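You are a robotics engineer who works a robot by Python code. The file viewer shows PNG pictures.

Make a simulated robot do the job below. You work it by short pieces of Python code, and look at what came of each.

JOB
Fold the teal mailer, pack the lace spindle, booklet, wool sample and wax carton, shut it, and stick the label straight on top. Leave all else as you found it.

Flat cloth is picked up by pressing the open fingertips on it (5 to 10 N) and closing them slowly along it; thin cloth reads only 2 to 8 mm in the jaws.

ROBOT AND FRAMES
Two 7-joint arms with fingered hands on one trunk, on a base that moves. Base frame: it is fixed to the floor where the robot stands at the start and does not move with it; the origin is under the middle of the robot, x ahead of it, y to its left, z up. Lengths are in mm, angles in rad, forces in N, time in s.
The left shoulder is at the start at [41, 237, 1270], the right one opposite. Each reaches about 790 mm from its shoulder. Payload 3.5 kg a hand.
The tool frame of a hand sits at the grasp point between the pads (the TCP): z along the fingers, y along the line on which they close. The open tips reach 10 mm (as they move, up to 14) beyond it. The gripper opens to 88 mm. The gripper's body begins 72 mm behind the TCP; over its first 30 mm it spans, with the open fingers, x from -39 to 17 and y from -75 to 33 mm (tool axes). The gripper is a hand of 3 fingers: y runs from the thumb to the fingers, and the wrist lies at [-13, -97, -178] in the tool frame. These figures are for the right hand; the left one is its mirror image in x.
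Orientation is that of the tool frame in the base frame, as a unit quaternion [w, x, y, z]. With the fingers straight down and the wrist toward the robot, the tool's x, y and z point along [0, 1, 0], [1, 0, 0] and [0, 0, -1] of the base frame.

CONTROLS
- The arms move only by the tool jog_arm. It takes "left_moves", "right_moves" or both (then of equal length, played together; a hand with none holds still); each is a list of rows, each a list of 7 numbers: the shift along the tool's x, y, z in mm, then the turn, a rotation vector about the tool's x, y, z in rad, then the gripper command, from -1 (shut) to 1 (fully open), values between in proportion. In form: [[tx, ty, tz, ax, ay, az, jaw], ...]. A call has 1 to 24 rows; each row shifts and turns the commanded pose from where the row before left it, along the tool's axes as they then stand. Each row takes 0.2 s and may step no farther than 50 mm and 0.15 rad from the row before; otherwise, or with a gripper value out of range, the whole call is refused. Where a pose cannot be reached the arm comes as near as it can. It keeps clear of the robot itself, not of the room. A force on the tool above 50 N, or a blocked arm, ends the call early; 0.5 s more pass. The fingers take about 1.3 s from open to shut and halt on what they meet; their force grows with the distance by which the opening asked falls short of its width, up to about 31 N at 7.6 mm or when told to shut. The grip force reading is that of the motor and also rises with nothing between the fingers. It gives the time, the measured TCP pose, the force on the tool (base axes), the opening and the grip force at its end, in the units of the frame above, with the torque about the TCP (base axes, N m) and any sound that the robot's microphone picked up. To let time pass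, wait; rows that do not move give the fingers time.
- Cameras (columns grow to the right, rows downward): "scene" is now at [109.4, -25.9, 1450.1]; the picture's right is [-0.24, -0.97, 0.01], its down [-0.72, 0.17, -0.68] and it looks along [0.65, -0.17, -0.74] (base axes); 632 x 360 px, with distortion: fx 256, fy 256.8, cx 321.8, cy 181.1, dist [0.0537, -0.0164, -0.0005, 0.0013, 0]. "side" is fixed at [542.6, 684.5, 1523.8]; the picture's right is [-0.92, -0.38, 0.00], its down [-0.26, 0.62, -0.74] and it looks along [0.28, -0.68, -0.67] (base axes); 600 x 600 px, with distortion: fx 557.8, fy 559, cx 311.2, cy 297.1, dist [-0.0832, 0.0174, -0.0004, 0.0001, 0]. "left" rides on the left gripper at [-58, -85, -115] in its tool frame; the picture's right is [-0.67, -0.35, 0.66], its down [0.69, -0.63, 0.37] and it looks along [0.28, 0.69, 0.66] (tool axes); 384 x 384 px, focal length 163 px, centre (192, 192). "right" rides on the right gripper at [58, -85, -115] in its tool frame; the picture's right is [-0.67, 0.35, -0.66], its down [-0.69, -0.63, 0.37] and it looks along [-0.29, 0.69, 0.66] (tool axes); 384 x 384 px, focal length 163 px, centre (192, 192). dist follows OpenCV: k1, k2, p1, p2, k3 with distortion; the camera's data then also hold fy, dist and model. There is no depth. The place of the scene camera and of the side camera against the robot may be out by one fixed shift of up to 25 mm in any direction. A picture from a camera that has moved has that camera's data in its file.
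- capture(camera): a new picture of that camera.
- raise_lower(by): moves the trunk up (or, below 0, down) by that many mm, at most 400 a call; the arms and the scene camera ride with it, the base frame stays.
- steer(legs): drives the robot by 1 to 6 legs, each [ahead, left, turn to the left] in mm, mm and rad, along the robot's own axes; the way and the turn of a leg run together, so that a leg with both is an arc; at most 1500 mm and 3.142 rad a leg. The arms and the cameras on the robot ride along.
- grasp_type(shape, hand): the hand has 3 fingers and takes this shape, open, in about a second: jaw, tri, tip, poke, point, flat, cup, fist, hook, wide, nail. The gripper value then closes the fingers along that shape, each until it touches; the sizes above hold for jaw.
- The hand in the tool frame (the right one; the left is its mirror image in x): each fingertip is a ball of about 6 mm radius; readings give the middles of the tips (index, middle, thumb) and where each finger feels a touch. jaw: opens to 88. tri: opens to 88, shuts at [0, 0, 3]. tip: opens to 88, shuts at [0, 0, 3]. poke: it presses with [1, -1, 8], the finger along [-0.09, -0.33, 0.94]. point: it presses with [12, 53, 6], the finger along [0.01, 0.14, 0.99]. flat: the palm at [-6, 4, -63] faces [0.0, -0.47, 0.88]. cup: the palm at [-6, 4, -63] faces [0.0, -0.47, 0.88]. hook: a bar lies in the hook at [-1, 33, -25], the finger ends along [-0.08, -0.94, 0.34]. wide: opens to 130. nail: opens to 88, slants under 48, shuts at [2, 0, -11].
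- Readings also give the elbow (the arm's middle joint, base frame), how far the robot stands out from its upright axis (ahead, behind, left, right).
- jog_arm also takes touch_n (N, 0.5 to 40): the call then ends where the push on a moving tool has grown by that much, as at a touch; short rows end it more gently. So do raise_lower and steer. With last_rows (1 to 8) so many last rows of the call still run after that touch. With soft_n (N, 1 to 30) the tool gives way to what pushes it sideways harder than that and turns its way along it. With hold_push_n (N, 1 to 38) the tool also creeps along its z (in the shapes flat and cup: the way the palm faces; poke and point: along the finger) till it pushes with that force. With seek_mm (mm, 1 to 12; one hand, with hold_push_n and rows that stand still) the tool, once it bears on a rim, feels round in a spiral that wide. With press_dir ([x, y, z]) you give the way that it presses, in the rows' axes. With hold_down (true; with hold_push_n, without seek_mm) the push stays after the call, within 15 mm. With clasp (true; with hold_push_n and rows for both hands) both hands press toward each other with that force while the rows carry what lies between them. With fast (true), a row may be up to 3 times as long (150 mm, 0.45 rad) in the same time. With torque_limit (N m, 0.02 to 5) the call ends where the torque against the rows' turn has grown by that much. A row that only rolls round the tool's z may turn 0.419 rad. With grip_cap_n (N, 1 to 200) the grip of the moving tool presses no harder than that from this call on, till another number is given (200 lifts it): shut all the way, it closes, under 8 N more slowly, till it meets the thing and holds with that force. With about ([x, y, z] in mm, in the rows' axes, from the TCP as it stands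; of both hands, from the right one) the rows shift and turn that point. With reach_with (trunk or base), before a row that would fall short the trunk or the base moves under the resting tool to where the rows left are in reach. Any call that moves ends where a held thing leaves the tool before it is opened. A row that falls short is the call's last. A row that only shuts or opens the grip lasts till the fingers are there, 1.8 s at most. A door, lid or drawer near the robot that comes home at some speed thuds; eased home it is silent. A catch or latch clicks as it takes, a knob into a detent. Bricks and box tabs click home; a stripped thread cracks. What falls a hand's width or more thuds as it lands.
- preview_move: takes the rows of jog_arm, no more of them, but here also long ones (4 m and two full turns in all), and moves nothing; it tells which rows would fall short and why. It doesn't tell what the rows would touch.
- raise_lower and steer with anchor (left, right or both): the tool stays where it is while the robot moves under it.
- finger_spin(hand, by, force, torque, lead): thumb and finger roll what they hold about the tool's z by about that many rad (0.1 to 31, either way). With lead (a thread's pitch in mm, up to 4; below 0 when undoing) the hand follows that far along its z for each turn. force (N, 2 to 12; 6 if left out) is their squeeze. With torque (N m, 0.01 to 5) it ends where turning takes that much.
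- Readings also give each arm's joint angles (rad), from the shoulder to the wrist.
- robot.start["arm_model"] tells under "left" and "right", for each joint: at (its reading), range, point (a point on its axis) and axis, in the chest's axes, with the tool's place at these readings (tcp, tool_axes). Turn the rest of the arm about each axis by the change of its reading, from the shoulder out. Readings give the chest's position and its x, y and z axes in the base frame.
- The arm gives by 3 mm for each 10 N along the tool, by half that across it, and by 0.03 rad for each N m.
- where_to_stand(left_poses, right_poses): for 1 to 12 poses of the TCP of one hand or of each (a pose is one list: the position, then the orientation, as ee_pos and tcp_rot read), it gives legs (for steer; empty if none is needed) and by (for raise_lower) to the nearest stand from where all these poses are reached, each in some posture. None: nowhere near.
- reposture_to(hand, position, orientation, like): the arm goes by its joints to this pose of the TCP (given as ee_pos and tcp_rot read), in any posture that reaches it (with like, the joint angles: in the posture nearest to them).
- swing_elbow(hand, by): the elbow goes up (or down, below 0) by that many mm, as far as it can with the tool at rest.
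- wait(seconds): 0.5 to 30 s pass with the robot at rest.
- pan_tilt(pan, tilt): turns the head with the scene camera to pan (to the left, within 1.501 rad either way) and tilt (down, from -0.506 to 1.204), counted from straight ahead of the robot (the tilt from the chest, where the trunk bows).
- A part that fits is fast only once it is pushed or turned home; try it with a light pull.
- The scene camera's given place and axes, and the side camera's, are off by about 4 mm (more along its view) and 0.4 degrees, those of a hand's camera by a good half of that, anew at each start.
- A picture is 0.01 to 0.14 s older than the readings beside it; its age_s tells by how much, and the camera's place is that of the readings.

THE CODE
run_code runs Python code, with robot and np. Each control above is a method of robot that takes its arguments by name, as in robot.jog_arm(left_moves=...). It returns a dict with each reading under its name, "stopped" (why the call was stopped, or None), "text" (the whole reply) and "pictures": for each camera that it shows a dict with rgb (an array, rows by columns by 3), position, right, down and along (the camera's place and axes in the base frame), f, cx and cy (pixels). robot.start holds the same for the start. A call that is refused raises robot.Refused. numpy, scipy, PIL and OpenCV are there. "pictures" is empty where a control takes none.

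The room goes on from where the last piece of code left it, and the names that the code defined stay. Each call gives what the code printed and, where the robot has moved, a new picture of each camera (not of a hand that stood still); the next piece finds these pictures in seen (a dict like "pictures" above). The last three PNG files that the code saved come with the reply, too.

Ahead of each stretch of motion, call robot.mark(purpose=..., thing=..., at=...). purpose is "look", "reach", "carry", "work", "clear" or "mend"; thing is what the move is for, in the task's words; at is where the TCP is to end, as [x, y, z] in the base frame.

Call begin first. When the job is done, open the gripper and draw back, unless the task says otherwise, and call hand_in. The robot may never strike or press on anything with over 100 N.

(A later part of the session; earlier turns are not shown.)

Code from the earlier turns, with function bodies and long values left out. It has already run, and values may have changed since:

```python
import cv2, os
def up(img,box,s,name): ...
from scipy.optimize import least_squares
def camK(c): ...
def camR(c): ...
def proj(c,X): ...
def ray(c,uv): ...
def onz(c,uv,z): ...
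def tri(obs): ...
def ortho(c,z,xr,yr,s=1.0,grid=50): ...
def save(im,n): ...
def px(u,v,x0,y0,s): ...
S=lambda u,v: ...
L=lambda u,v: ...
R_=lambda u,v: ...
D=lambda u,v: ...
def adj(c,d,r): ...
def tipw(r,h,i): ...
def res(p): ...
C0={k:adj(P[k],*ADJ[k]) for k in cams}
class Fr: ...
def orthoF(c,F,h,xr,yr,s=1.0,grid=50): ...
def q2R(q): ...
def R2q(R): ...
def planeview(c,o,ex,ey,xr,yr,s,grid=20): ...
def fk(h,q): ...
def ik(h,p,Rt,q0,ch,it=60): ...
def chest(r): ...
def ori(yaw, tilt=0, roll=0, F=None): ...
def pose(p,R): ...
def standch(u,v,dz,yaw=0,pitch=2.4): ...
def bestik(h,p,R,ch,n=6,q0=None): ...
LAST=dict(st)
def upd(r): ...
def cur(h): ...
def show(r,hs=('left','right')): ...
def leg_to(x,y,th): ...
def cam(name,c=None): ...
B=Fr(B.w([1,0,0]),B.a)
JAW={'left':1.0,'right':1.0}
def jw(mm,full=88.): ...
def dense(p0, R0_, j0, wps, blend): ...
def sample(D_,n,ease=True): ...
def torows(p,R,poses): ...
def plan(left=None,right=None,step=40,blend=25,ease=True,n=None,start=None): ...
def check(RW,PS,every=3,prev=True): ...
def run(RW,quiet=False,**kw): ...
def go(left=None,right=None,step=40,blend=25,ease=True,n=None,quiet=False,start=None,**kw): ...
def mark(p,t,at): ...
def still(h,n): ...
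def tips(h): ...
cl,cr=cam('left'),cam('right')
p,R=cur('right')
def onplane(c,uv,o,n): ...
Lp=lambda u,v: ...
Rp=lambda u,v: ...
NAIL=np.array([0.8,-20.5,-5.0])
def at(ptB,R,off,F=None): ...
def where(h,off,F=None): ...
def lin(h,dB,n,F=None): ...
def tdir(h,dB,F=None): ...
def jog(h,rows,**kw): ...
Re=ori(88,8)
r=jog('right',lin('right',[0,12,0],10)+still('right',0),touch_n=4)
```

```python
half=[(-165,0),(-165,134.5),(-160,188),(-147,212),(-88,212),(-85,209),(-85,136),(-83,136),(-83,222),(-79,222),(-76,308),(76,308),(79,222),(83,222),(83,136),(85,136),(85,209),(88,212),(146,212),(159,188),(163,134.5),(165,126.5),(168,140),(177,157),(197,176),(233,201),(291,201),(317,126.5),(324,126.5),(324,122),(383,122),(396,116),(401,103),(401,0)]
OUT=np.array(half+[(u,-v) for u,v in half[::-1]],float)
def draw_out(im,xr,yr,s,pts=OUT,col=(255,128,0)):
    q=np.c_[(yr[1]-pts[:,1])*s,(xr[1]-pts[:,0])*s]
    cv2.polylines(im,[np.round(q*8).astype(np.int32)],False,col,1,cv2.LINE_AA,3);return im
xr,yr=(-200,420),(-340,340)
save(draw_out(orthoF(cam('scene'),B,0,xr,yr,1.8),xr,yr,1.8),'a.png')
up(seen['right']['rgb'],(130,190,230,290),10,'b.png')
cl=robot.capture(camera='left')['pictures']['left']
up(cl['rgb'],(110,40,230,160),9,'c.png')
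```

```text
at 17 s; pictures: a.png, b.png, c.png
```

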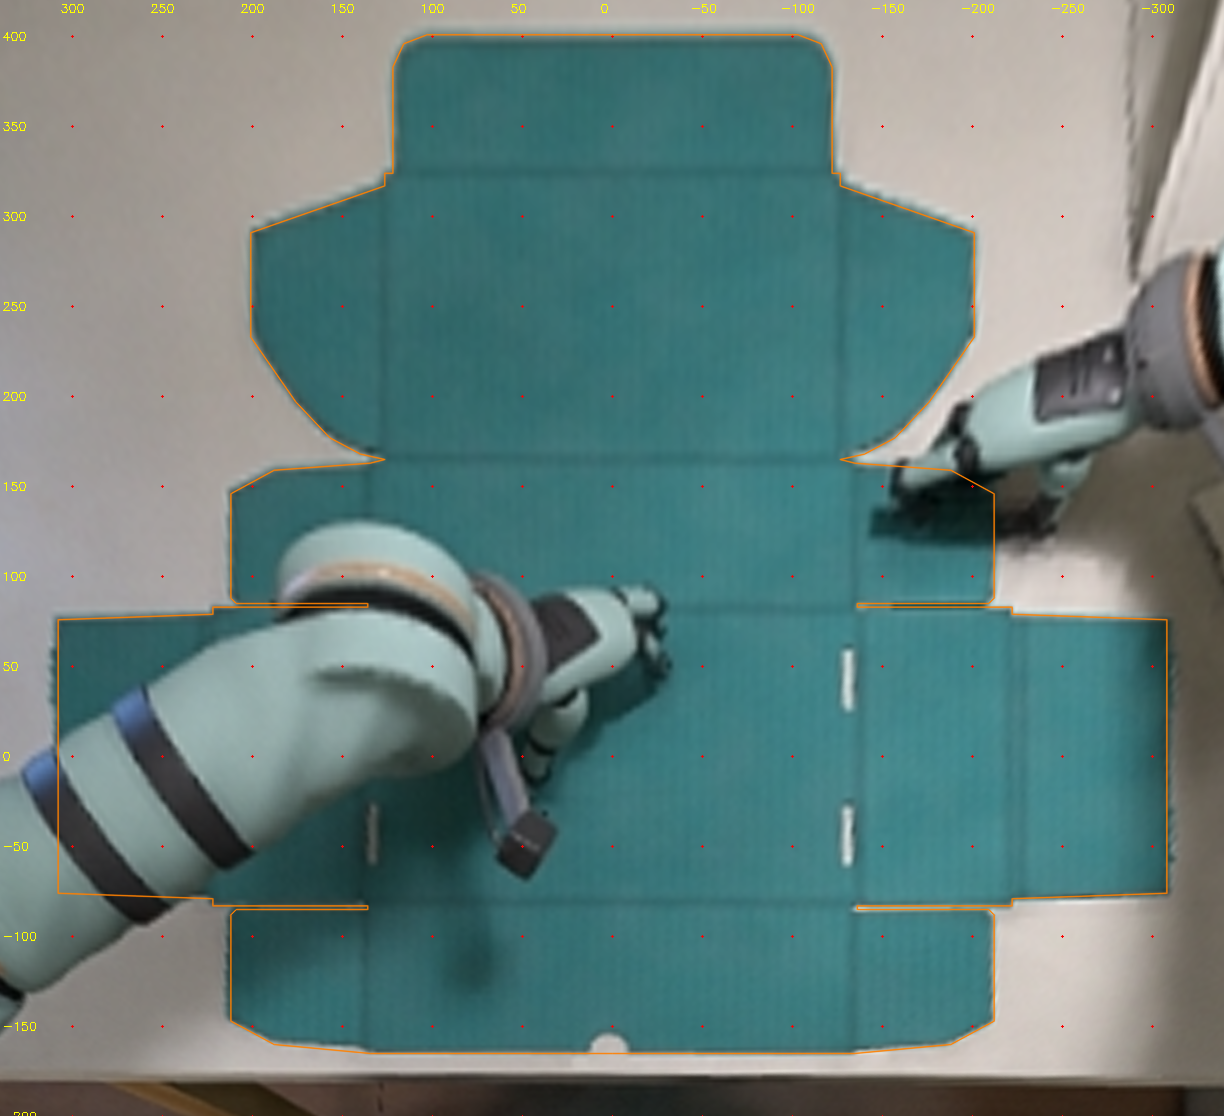

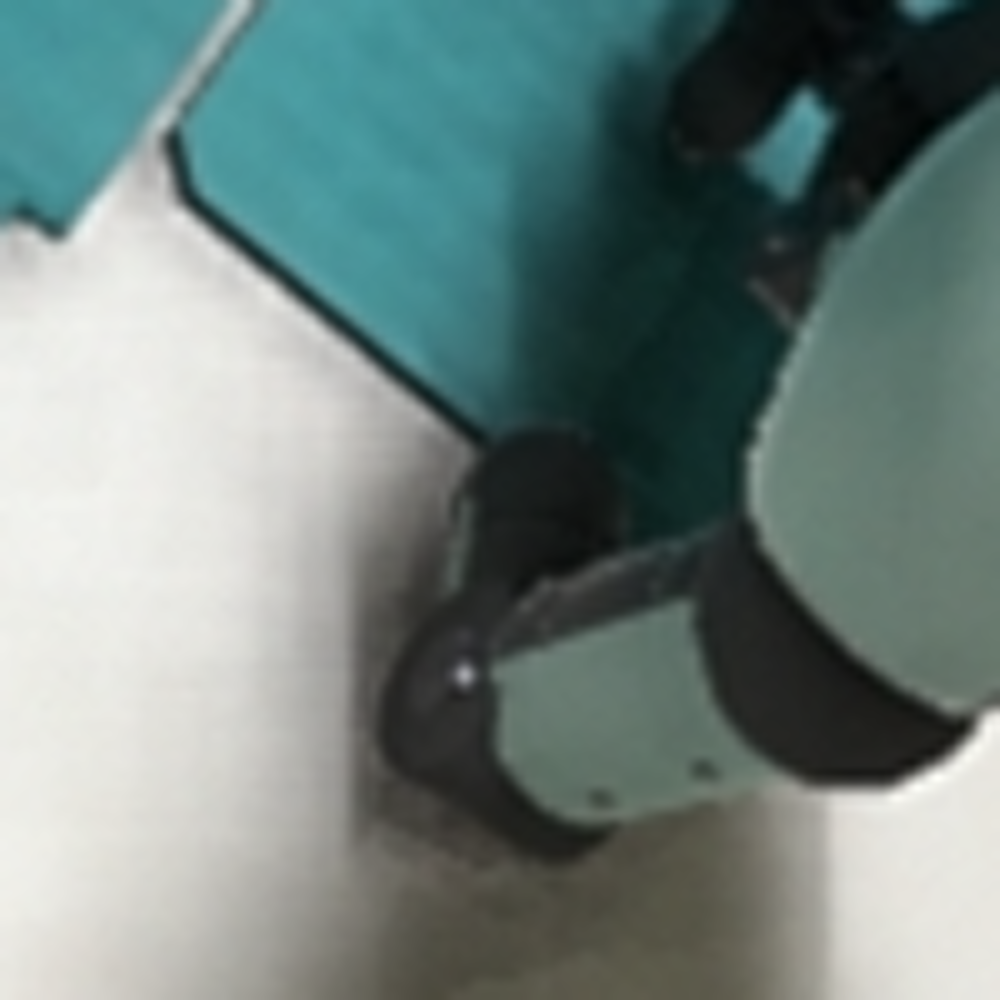

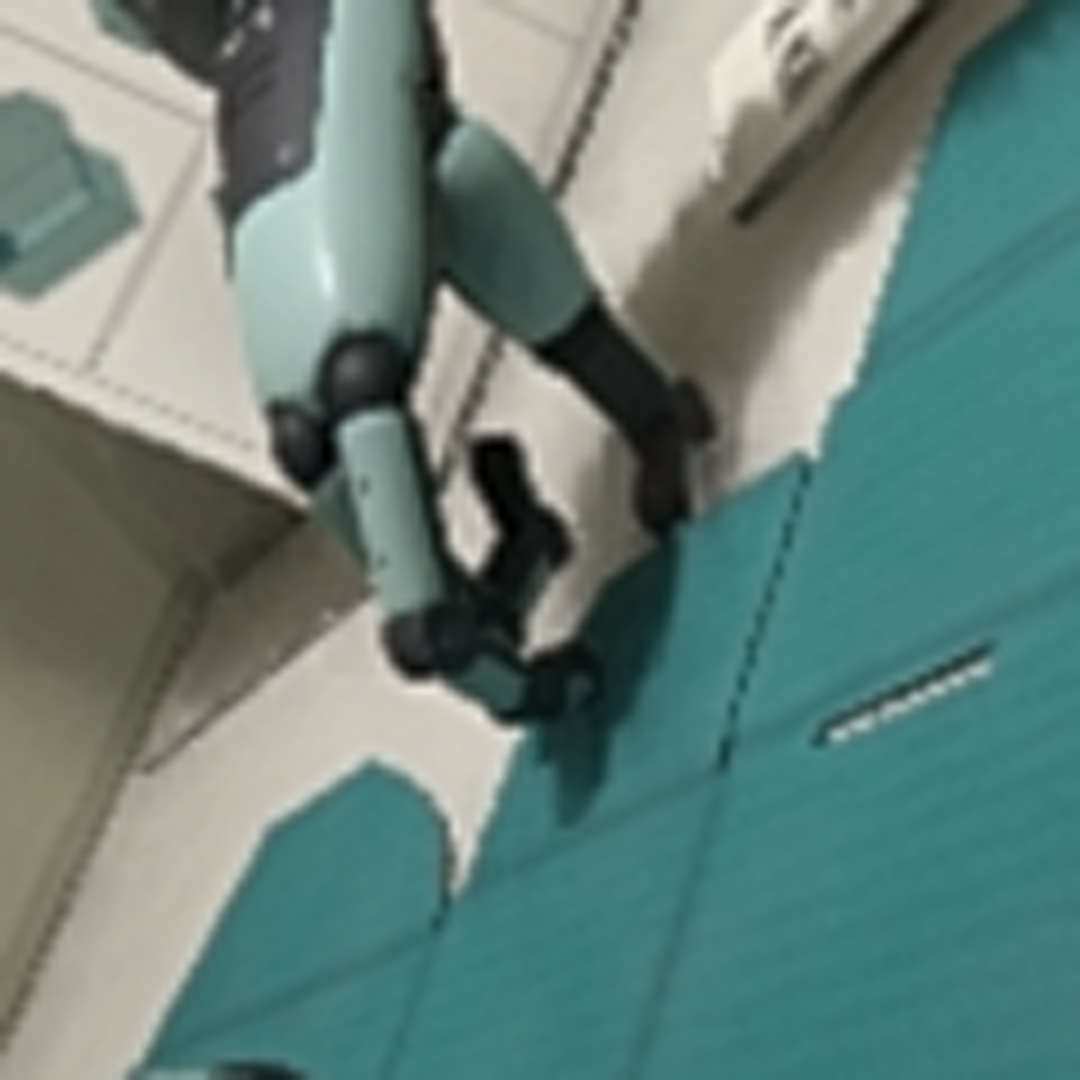

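```python
def relrows(h,ds,F=None):
    R=cur(h)[1];return [[float(a) for a in R.T@(F or B).d(d)]+[0,0,0,JAW[h]] for d in ds]
ph=np.radians([0,0,0,1,3,6,9,12]);pp=np.c_[0*ph,-78*np.cos(ph),78*np.sin(ph)]
mark('work','teal mailer: lift the right back ear',cur('right')[0]+B.d(pp[-1]-pp[0]))
r=jog('right',relrows('right',np.diff(pp,axis=0)),hold_push_n=4,press_dir=tdir('right',[0,1,0]))
print(where('right',NAIL),r['right_fingertips'],r['right_torque'])
cl=robot.capture(camera='left')['pictures']['left']
up(cl['rgb'],(110,40,230,160),8,'c.png')
```

```text
t 19.1 stopped None
  >> right joints allow a turn about the tool's z of: [3.491, -0.175]
  >> stops so far: 1
  right B [ 123.  -188.9   12.4] F [ 1.5 -3.  -0.4] w 36.6 gf 0.0 elb [-149.7 -316.   254. ] q [ 46.  24. -19.  40. 109. -92. -65.]
     right_touch [None, None, [-1.4, -22.5, -4.2]]
[ 121.4 -209.8   14.5] [[0.9, 24.1, -9.7], [-7.5, -2.9, -40.0], [2.1, -26.7, -11.1]] [-0.01, 0.01, 0.01]
at 19 s; pictures: scene, right, side, c.png
```

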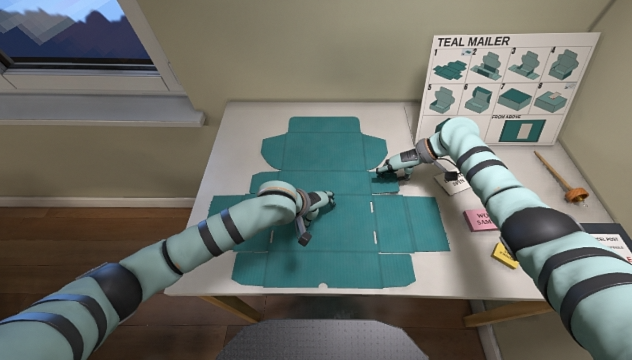

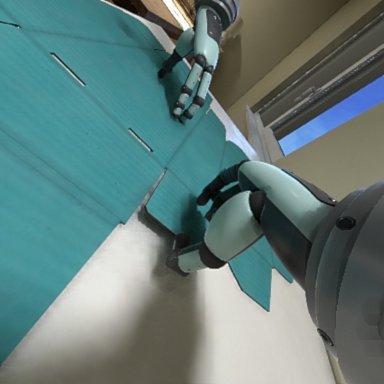

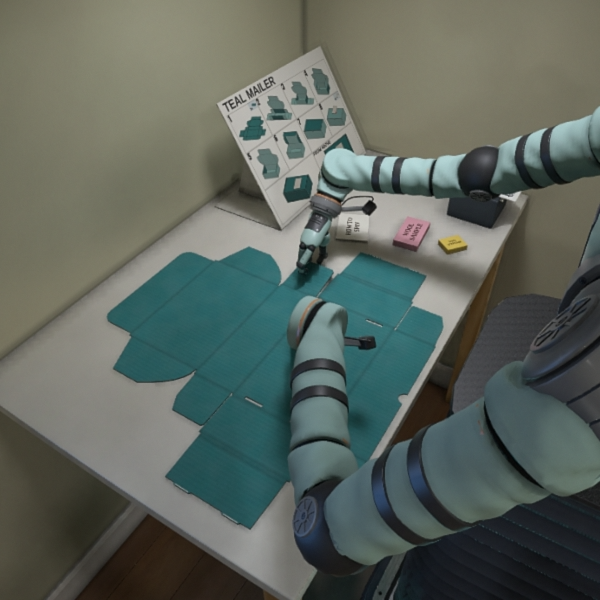

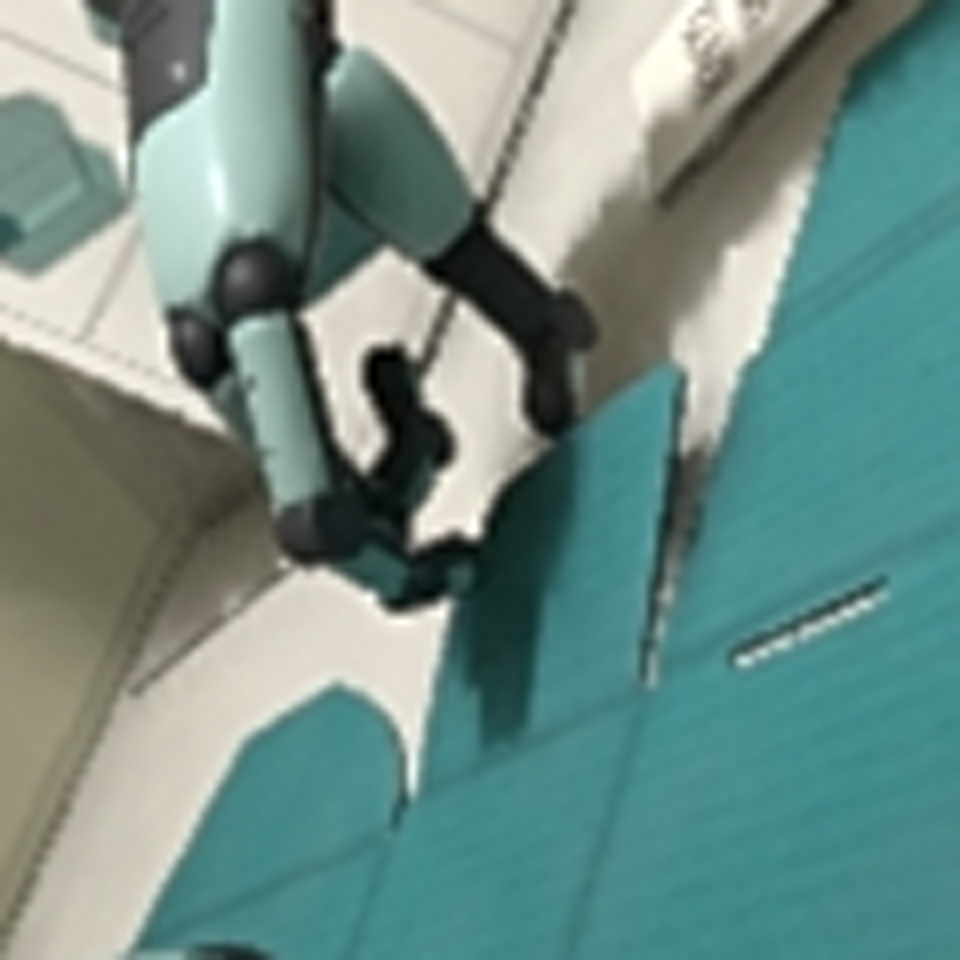

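```python
ph=np.radians([11.6,16,23,30,37,42]);pp=np.c_[0*ph,-76.9*np.cos(ph),76.9*np.sin(ph)]
r=jog('right',relrows('right',np.diff(pp,axis=0))+still('right',3));print(r['right_mean force'],where('right',NAIL))
c1=robot.capture(camera='left')['pictures']['left']
r=jog('right',relrows('right',[[0,-6,1],[0,-10,-2],[0,-8,-4]]));print(where('right',NAIL))
c2=robot.capture(camera='left')['pictures']['left']
def earpts(phi,sv=-1):
    e=np.array([(85,0),(85,74.5),(88,77.5),(146,77.5),(159,53.5),(163,0)],float);a=np.radians(phi)
    return np.c_[e[:,0],sv*(134.5+e[:,1]*np.cos(a)),e[:,1]*np.sin(a)]
def overlay(c,polys,box,s,F=None,cols=None):
    x0,y0,x1,y1=box
    im=cv2.resize(c['rgb'][y0:y1,x0:x1],None,fx=s,fy=s,interpolation=cv2.INTER_CUBIC)
    for i,pl in enumerate(polys):
        pl=np.array(pl,float)
        pl=np.concatenate([np.linspace(pl[k],pl[k+1],6) for k in range(len(pl)-1)]) if len(pl)>1 else pl
        uv=proj(c,(F or B).w(pl));q=(uv-[x0,y0]+.5)*s-.5
        col=(cols[i] if cols else [(255,128,0),(255,0,0),(255,255,0),(255,0,255),(0,0,255)][i%5])
        cv2.polylines(im,[np.round(np.clip(q,-5000,5000)*8).astype(np.int32)],False,col,1,cv2.LINE_AA,3)
    return im
save(np.hstack([overlay(c,[earpts(a) for a in(0,15,30,42)],(110,20,230,160),6) for c in(c1,c2)]),'a.png')
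```

```text
t 21.2 stopped None
  >> right joints allow a turn about the tool's z of: [3.665, -0.349]
  >> stops so far: 1
  right B [ 123.  -171.1   48.2] F [-1.7 -5.2  2.8] w 35.6 gf 0.1 elb [-154.2 -328.4  250.3] q [ 45.  26. -20.  51. 109. -94. -55.]
     right_mean force [-1.24, -5.33, 4.4]
     right_touch [None, None, [-1.8, -20.9, -3.2]]
[-1.24, -5.33, 4.4] [ 121.3 -192.    50.3]
t 22.4 stopped None
  >> right joints allow a turn about the tool's z of: [3.665, -0.349]
  >> stops so far: 1
  right B [ 122.6 -194.7   42.3] F [-0.2  0.3 -0.4] w 35.7 gf 0.0 elb [-152.2 -333.4  252.2] q [ 45.  27. -19.  49. 111. -96. -58.]
[ 120.9 -215.6   44.4]
at 23 s; pictures: scene, right, left, side, a.png
```

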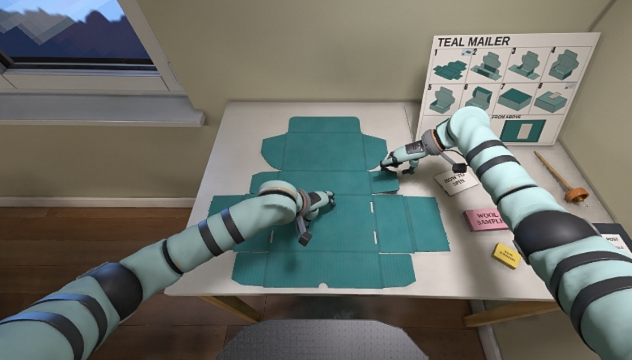

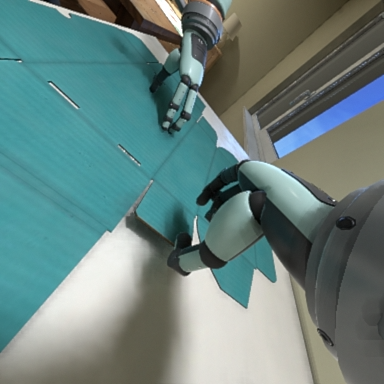

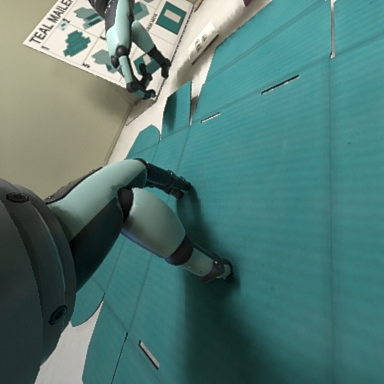

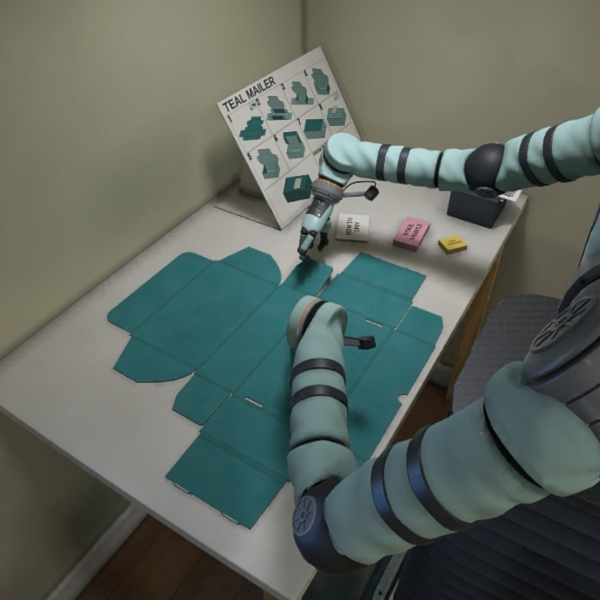

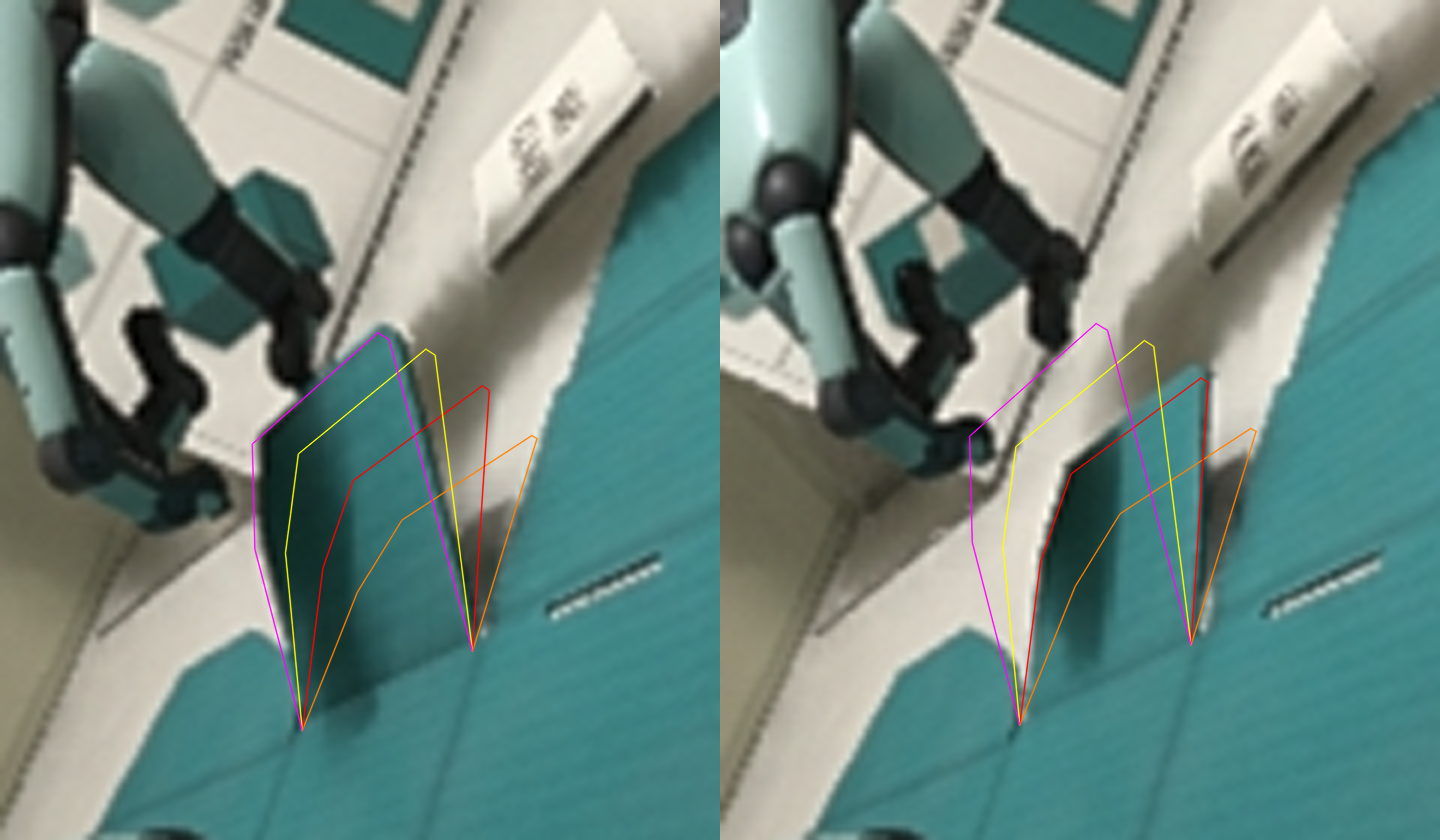

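```python
mark('reach','teal mailer: right dust flap, to lift the back wall',B.w([220,-175,10]))
r=upd(robot.raise_lower(by=-140,anchor='both'));print(r['text']);show(r)
print(B.l(r['chest position']))
```

```text
t: 25.5
left_ee_pos: [796.6, 91.0, 811.1]
left_tcp_rot: [0.008, 0.949, 0.314, 0.004]
left_contact_force: [-0.1, 1.9, 11.6]
left_still pressing with: 14
left_torque: [-0.22, -0.29, 0.1]
left_grip_width: 80.1
left_finger_force: 0.0
left_shape: jaw
left_fingertips: [[-4.9, 48.7, 1.5], [8.6, 49.7, 2.8], [-1.2, -46.4, 1.6]]
left_touch: [-, [8.0, 52.7, 8.5], [-3.7, -51.2, 6.2]]
left_joint angles: [0.801, 0.504, -0.75, 2.168, 1.115, -1.782, 1.023]
left_elbow: [693.2, 435.5, 867.5]
right_ee_pos: [876.9, -128.9, 846.1]
right_tcp_rot: [0.008, 0.093, 0.993, 0.07]
right_contact_force: [-0.5, 0.1, -0.2]
right_torque: [0.0, 0.03, 0.03]
right_grip_width: 35.7
right_finger_force: 0.1
right_shape: nail
right_fingertips: [[0.9, 24.1, -9.7], [-7.5, -2.9, -40.0], [0.6, -25.3, -10.4]]
right_joint angles: [0.857, 0.792, -0.298, 1.511, 2.176, -1.803, -0.44]
right_elbow: [594.0, -306.8, 934.4]
trunk travel left (down, up): [-171.0, 283.0]
robot x, y, heading: [374.9, 141.4, -0.147]
stands out: [601.0, 253.0, 405.0, 490.0]
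chest position: [410.4, 137.4, 1090.6]
chest axes: [[0.967, -0.14, -0.2127], [0.1434, 0.9897, 0.0002], [0.2105, -0.0307, 0.9771]]
head pan, tilt: [-0.002, 0.922]
stops so far: 1
t 25.5 stopped None
  >> stops so far: 1
  left B [ 9.9 11.5  8.6] F [-0.4  1.9 11.6] w 80.1 gf 0.0 elb [-142.7  337.2   65. ] q [  46.   29.  -43.  124.   64. -102.   59.]
     left_touch [None, [8.0, 52.7, 8.5], [-3.7, -51.2, 6.2]]
  right B [ 121.5 -194.3   43.6] F [-0.5  0.  -0.2] w 35.7 gf 0.1 elb [-132.4 -411.7  131.9] q [  49.   45.  -17.   87.  125. -103.  -25.]
[-378.9    1.   288.1]
at 26 s; pictures: scene, side
```

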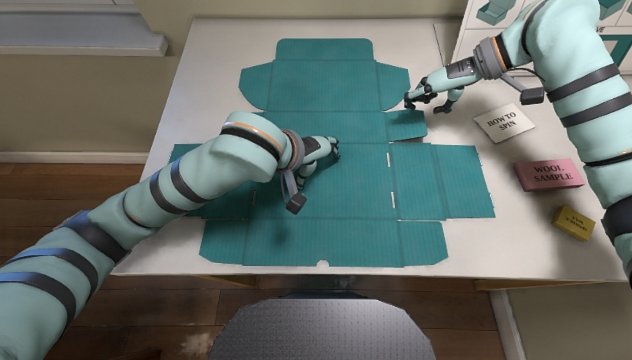

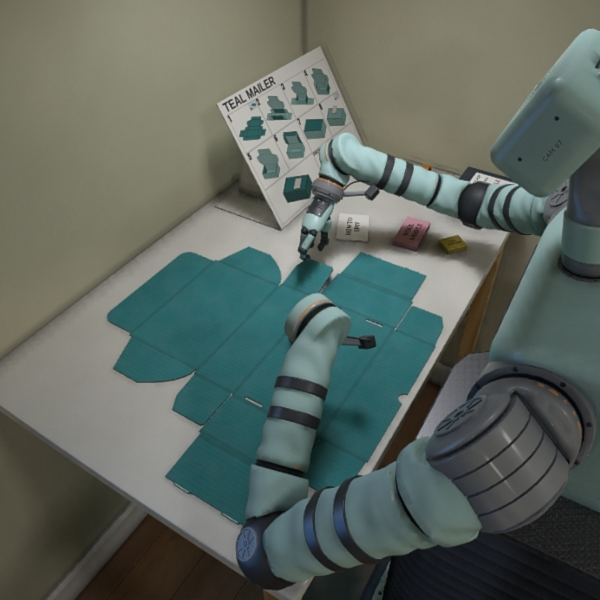

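```python
mark('reach','teal mailer: hold the base with the elbow clear of the table',cur('left')[0])
r=upd(robot.swing_elbow(hand='left',by=90));show(r)
c=robot.capture(camera='scene')['pictures']['scene']
xr,yr=(-200,420),(-340,340)
save(draw_out(orthoF(cam('scene',c),B,0,xr,yr,1.8),xr,yr,1.8),'a.png')
Rd=ori(80,8)
RW,PS=plan(right=[(at([190,-222,45],Rd,NAIL),Rd,None),(at([243,-210,5],Rd,NAIL),Rd,None)],step=30);check(RW,PS,2)
```

```text
t 26.6 stopped None
  >> stops so far: 1
  left B [10.3 11.3  8.4] F [-0.3  2.9 16.2] w 79.1 gf 0.0 elb [-89.6 374.2 152.5] q [ 63.  42. -61. 125.  63. -85.  70.]
     left_touch [None, [7.3, 53.3, 9.4], [-3.7, -51.8, 7.1]]
  right B [ 121.8 -194.4   42.5] F [ 0.3  0.8 -0.4] w 35.7 gf 0.0 elb [-133.2 -409.   129.6] q [  49.   45.  -17.   87.  125. -103.  -25.]
right 1 tcp [ 159.2 -198.    42.7] err 0 q [  54.   42.  -17.   77.  122. -103.  -28.] elb [-111.5 -392.   138.7] wr [ 158.4 -319.5  205.3]
right 3 tcp [ 205.8 -198.5   33.5] err 0 q [  61.   38.  -17.   61.  117. -101.  -34.] elb [ -83.3 -361.4  152.5] wr [ 197.6 -319.7  196.1]
right 5 tcp [ 240.5 -191.     8.1] err 0 q [ 69.  31. -17.  40. 113. -99. -46.] elb [ -55.2 -319.6  173.2] wr [ 232.  -312.1  170.8]
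right 6 tcp [ 247.4 -189.5    2.9] err 0 q [ 71.  30. -17.  34. 112. -98. -50.] elb [ -47.9 -308.1  182.3] wr [ 238.9 -310.6  165.6]
every row is in reach
right fingertips at the last pose, as now bent (base frame): [[1009.0, -120.0, 818.0], [1007.0, -152.0, 844.0], [994.0, -166.0, 812.0]]
at 28 s; pictures: scene, side, a.png
```

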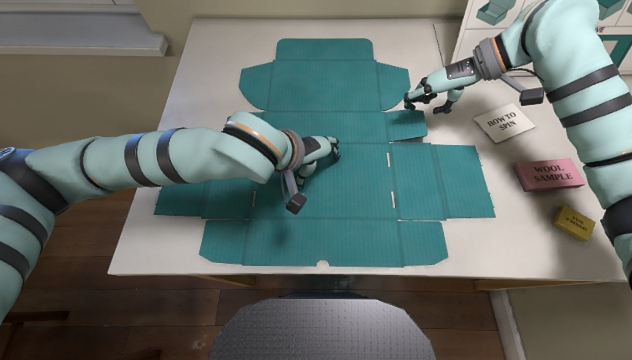

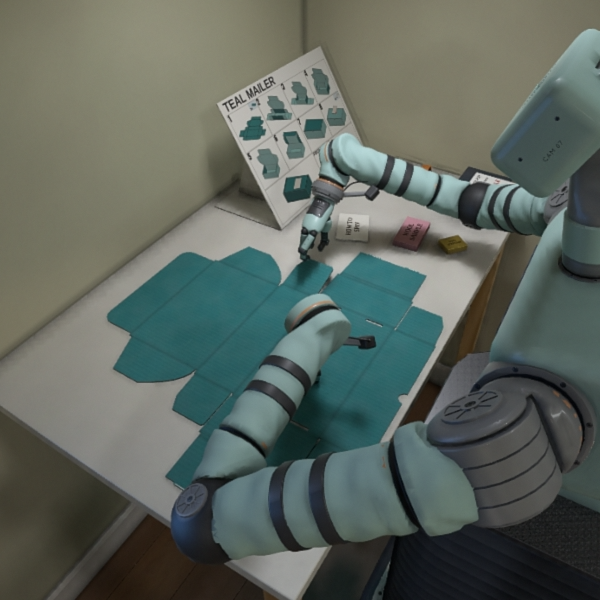

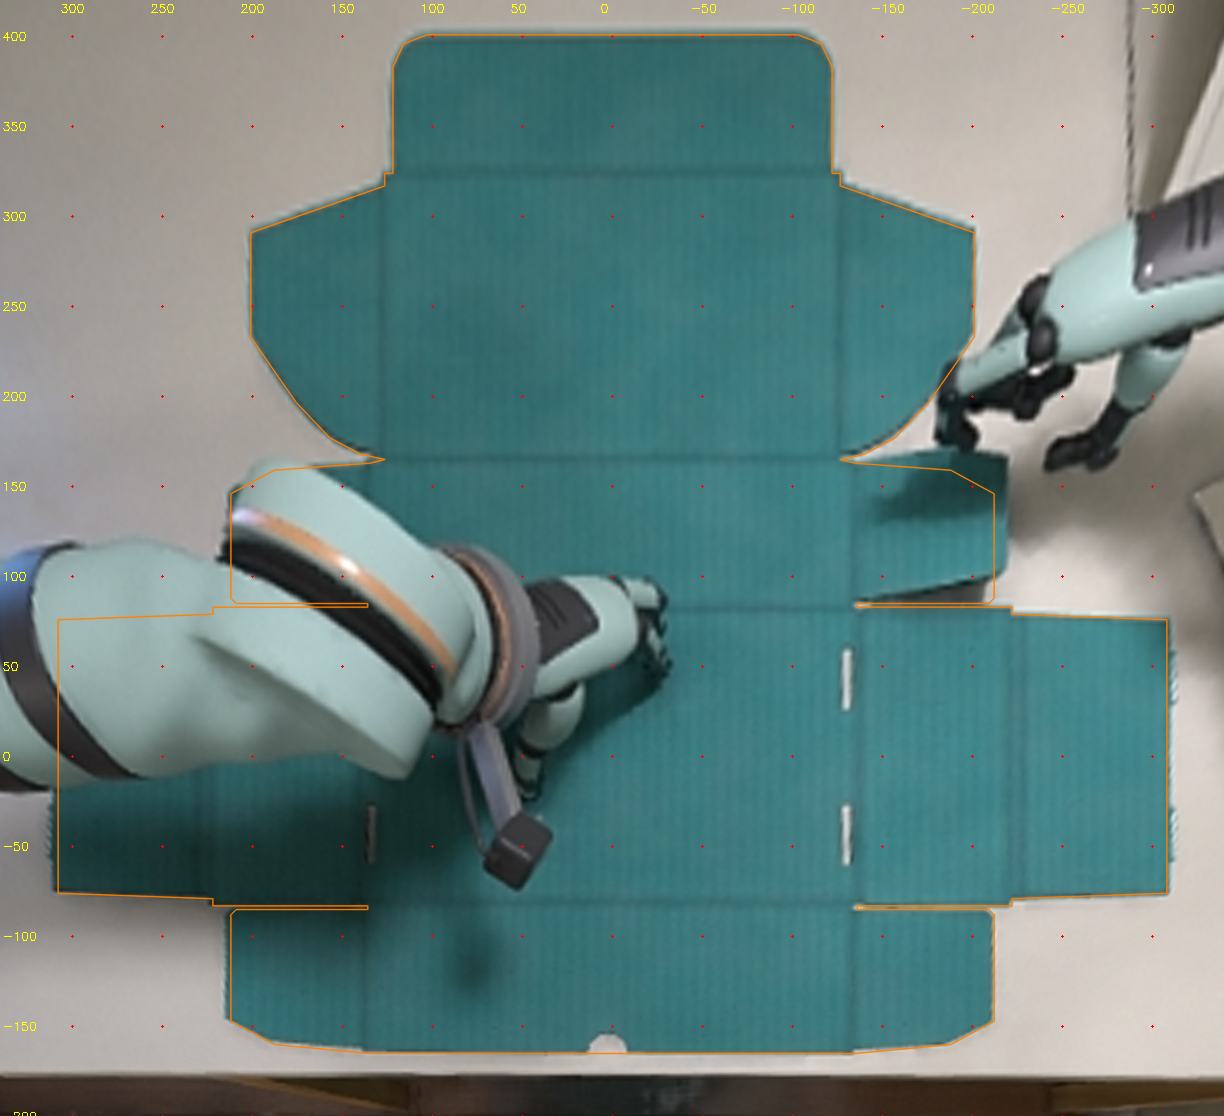

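```python
X,e=tri([(C0['scene'],px(98,120,305,35,8)),(C0['side'],px(58,343,205,35,5))]);print('card top left',B.l(X),e)
Rd=ori(78,8)
mark('reach','teal mailer: right dust flap, to lift the back wall',at([241,-202,-2],Rd,NAIL))
go(right=[(at([185,-222,44],Rd,NAIL),Rd,None),(at([241,-208,3],Rd,NAIL),Rd,None)],step=30)
r=jog('right',lin('right',[0,0,-8],7),touch_n=2);print(where('right',NAIL))
r=jog('right',lin('right',[0,11,0],9),touch_n=3);print(where('right',NAIL))
```

```text
card top left [ 409.4 -286.5  264.2] [np.float64(0.580712726943123), np.float64(0.5807127269428768)]
t 30.7 stopped None
  >> right joints allow a turn about the tool's z of: [2.967, 0.0]
  >> stops so far: 1
  right B [ 249.  -184.7    0.2] F [ 0.1  0.1 -0.2] w 35.7 gf 0.1 elb [ -53.8 -313.   172.4] q [ 69.  30. -18.  39. 111. -96. -47.]
t 32.5 stopped stopped in row 6 (right hand): the force on the tool changed by as much as was asked; the commanded pose now lies on the row's line, as far along as the tool got
  >> right joints allow a turn about the tool's z of: [2.967, 0.0]
  >> stops so far: 1
  >> stopped in row 6 (right hand): the force on the tool changed by as much as was asked; the commanded pose now lies on the row's line, as far along as the tool got
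  right B [ 248.4 -185.9   -3.9] F [ 0.5 -0.7  0.3] w 35.7 gf 0.0 elb [ -53.7 -316.5  171.9] q [ 69.  30. -18.  39. 111. -96. -47.]
     right_touch [None, None, [-2.1, -26.3, -4.7]]
[ 243.4 -206.3   -1.8]
t 35.1 stopped None
  >> right joints allow a turn about the tool's z of: [2.967, -0.175]
  >> stops so far: 1
  right B [ 248.3 -174.8   -4.4] F [-0.5 -0.9  0.8] w 35.1 gf 0.0 elb [ -53.3 -314.6  169.8] q [ 69.  30. -18.  40. 110. -95. -46.]
     right_touch [None, None, [1.6, -23.1, -6.2]]
[ 243.2 -195.2   -2.3]
at 35 s; pictures: scene, right, left, side
```

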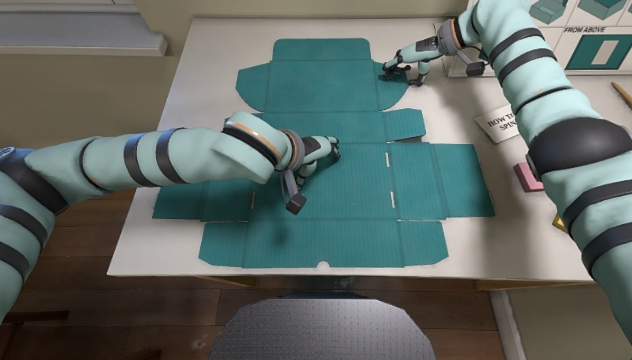

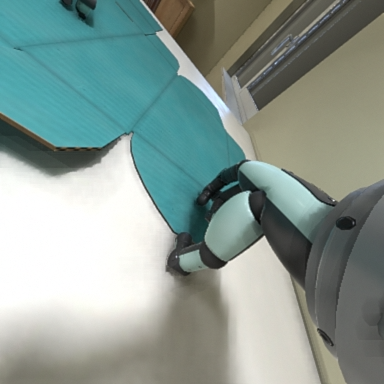

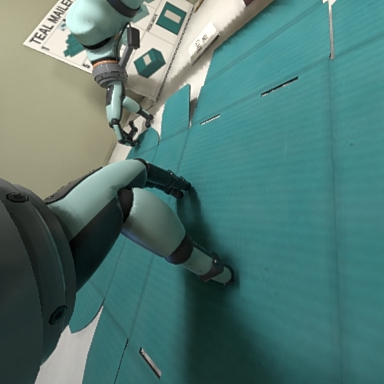

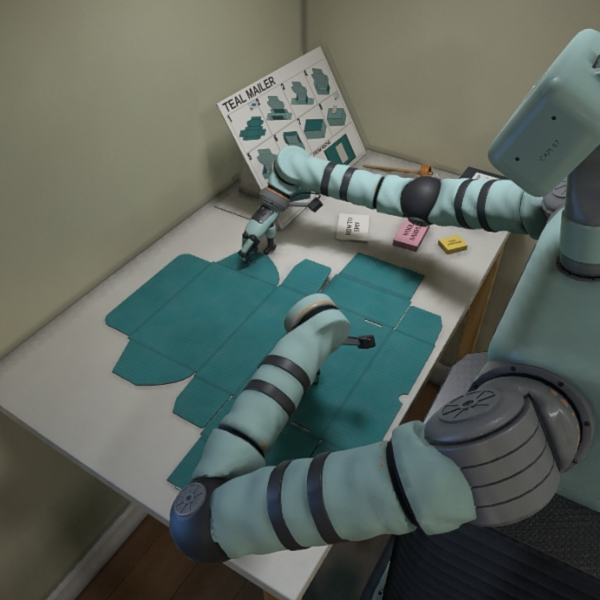

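```python
from scipy.ndimage import map_coordinates
def tealness(rgb):
    a=rgb.astype(float)+4;return a[...,0]/((a[...,1]+a[...,2])/2)
def fitframe(c,F,segs,rng_=7,it=3,verbose=True):
    G=cv2.GaussianBlur(c['rgb'][...,0].astype(np.float32),(0,0),0.5)
    for k in range(it):
        A=[];b=[]
        for (p0,p1) in segs:
            p0=np.array(p0,float);p1=np.array(p1,float);L_=np.linalg.norm(p1-p0);t=(p1-p0)/L_;n=np.array([-t[1],t[0]])
            for s_ in np.arange(4,L_-3,5):
                q=p0+t*s_;d=np.arange(-rng_,rng_+.01,.25);Pq=np.c_[q+d[:,None]*n,np.zeros(len(d))]
                uv=proj(c,F.w(Pq))
                if uv.min()<1 or uv[:,0].max()>G.shape[1]-2 or uv[:,1].max()>G.shape[0]-2: continue
                g=map_coordinates(G,[uv[:,1],uv[:,0]],order=1)
                lo,hi=sorted([g[:5].mean(),g[-5:].mean()])
                if hi-lo<45 or lo>85: continue
                f=np.clip((g-lo)/(hi-lo),0,1)
                if g[0]>g[-1]: f=1-f
                off=d[-1]-f.sum()*.25+.125
                A.append([n[0],n[1],(-q[1]*n[0]+q[0]*n[1])/200]);b.append(off)
        A=np.array(A);b=np.array(b)
        x=least_squares(lambda x:A@x-b,np.zeros(3),loss='soft_l1',f_scale=.5).x
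        F=Fr(F.w([x[0],x[1],0]),F.a+x[2]/200)
    if verbose: print('fit n',len(b),'mad',np.median(np.abs(A@x-b)).round(2))
    return F
def mir(segs): return segs+[((a[0],-a[1]),(b[0],-b[1])) for a,b in segs]
SEG_side=mir([((-79,222),(-76,308)),((79,222),(76,308)),((-22,308),(22,308)),((-75,308),(-62,308)),((62,308),(75,308))])
SEG_front=mir([((-165,15),(-165,134)),((-147,212),(-88,212))])
SEG_lid=mir([((324,122),(383,122)),((401,0),(401,100))])+[((233,201),(291,201))]
T=Fr(B.o.copy(),B.a)   # table frame
Bn=fitframe(cam('scene'),B,SEG_side+SEG_front+SEG_lid)
print(T.l(Bn.o),np.degrees(Bn.a-T.a))
Bs=fitframe(cam('side'),B,SEG_side+SEG_front+SEG_lid);print(T.l(Bs.o),np.degrees(Bs.a-T.a))
B=Bn
print(where('right',NAIL));show(LAST,['left']);print(LAST['left_fingertips'],LAST.get('left_still pressing with'))
up(seen['right']['rgb'],(130,190,230,290),8,'b.png')
```

```text
fit n 194 mad 0.54
[-0.4  2.8  0. ] 0.8047718497364348
fit n 177 mad 0.39
[-1.9  2.2  0. ] 0.8079022690217311
[ 240.9 -201.4   -2.3]
t 35.1 stopped None
  >> right joints allow a turn about the tool's z of: [2.967, -0.175]
  >> stops so far: 1
  left B [10.8  7.6 10.3] F [1.2 0.4 1. ] w 82.0 gf 0.1 elb [-86.  372.3 152.5] q [ 63.  42. -61. 125.  63. -85.  70.]
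     left_mean force [-1.19, 5.32, 14.63]
     left_touch [None, [5.5, 52.5, 10.8], None]
[[-4.9, 48.7, 1.5], [8.1, 50.5, 3.1], [-0.5, -49.6, 0.3]] 14
at 35 s; pictures: b.png
```

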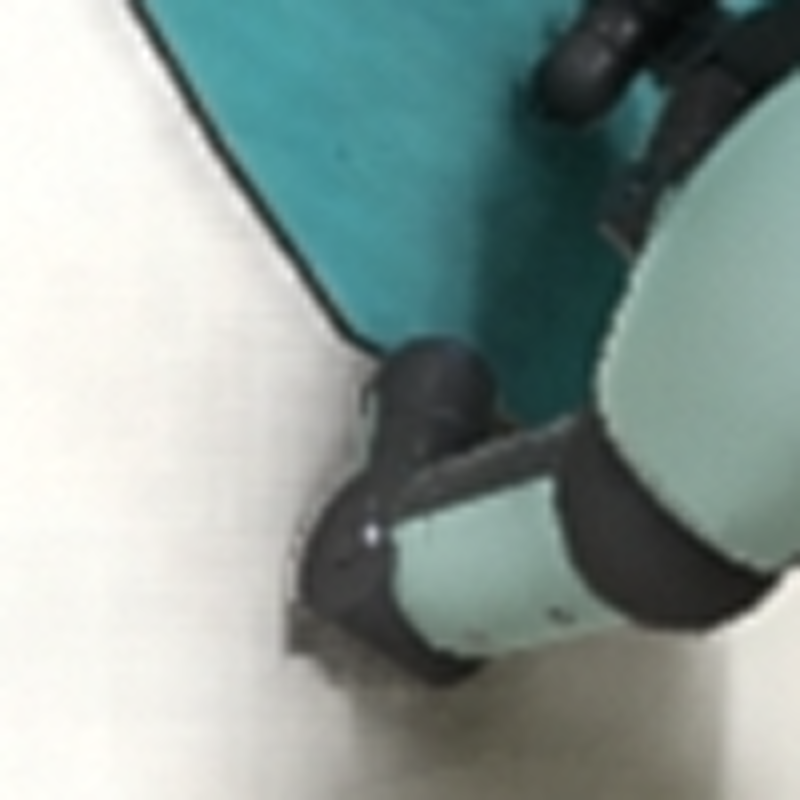

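```python
def upd(r):
    if 'left_ee_pos' in r:
        for k in list(LAST):
            if k.endswith('_touch') or 'mean force' in k or 'still pressing' in k: del LAST[k]
    for k,v in r.items():
        if k!='pictures': LAST[k]=v
    return r
def show(r,hs=('left','right')):
    print('t',r.get('t'),'stopped',r.get('stopped'))
    known=('t:','left_','right_','trunk travel','robot x','stands out','chest ','head pan','left joints allow','right joints allow','stopped in row','stops so far')
    for ln in r['text'].split('\n'):
        if not ln.startswith(known): print('  >>',ln)
    for h in ('left','right'):
        if h+'_ee_pos' not in r: continue
        if h in hs:
            print(' ',h,'B',B.l(r[h+'_ee_pos']),'F',np.array(r[h+'_contact_force'])@B.R,'w',r[h+'_grip_width'],'gf',r[h+'_finger_force'],'elb',B.l(r[h+'_elbow']),'q',np.round(np.array(r[h+'_joint angles'])*57.3))
            for k in r:
                if k.startswith(h) and 'touch' in k: print('    ',k,r[k])
                if k.startswith(h) and 'mean' in k: print('    ',k,np.round(np.array(r[k])@B.R,2).tolist())
        else: print('  (',h,'F',np.array(r[h+'_contact_force'])@B.R,'hold',r.get(h+'_still pressing with'),'elb h %.0f'%B.l(r[h+'_elbow'])[2],')')
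mark('work','teal mailer: hold the base down',cur('left')[0])
r=jog('left',still('left',4),hold_push_n=18,hold_down=True)
print(where('right',NAIL))
ph=np.radians([0,0,0,1,3,6,9,12]);pp=np.c_[0*ph,-75*np.cos(ph),75*np.sin(ph)]
mark('work','teal mailer: lift the right dust flap',cur('right')[0]+B.d([0,15,45]))
r=jog('right',relrows('right',np.diff(pp,axis=0)),hold_push_n=3,press_dir=tdir('right',[0,1,0]))
print(where('right',NAIL))
```

```text
t 36.4 stopped None
  left B [12.1  7.9  8.1] F [-1.1  2.1 19. ] w 79.1 gf 0.1 elb [-85.  372.7 151.3] q [ 62.  42. -61. 125.  61. -85.  70.]
     left_mean force [-0.48, 0.97, 14.47]
     left_touch [None, [7.3, 51.4, 9.5], [-2.7, -56.4, 4.6]]
  ( right F [ 0.5 -0.1 -0.4] hold None elb h 170 )
[ 239.8 -202.2   -1.4]
t 38.4 stopped None
  ( left F [-0.7  2.  17.9] hold 18 elb h 151 )
  right B [ 246.6 -179.2   11.8] F [ 0.3  0.  -0.1] w 35.9 gf 0.0 elb [ -57.  -315.3  172. ] q [ 70.  30. -18.  42. 111. -96. -43.]
[ 241.2 -199.5   13.9]
at 39 s; pictures: scene, right, side
```

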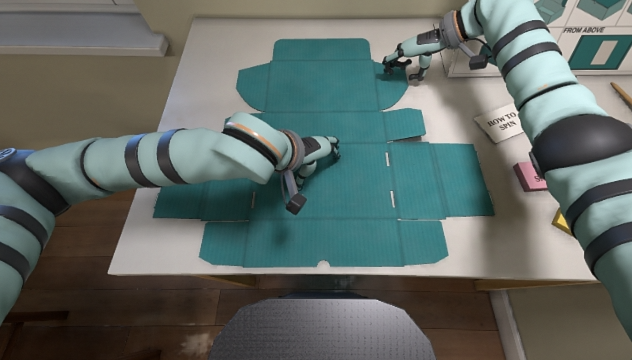

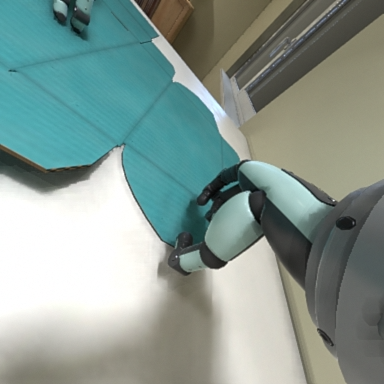

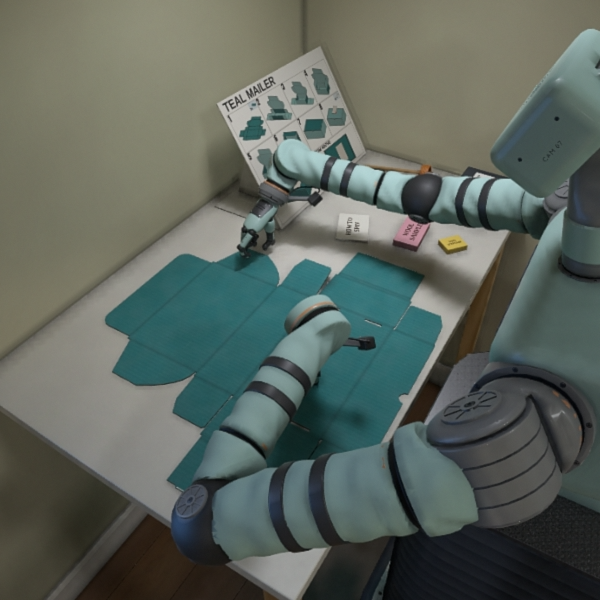

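```python
def dustpts(phi,sv=-1):
    e=np.array([(165,0),(168,13.5),(177,30.5),(197,49.5),(233,74.5),(291,74.5),(317,0),(165,0)],float);a=np.radians(phi)
    return np.c_[e[:,0],sv*(126.5+e[:,1]*np.cos(a)),e[:,1]*np.sin(a)]
Bn=fitframe(cam('scene'),B,SEG_side+SEG_front+SEG_lid);print(B.l(Bn.o),np.degrees(Bn.a-B.a))
B=Bn
save(overlay(seen['right'],[dustpts(0),dustpts(12)],(90,100,260,290),6),'a.png')
cl=robot.capture(camera='left')['pictures']['left']
save(overlay(cl,[dustpts(0),dustpts(12)],(95,90,195,180),10),'b.png')
print(where('right',NAIL))
```

```text
fit n 196 mad 0.52
[-0.  -0.2  0. ] 0.039082665152342475
[ 241.1 -199.5   13.9]
at 41 s; pictures: a.png, b.png
```

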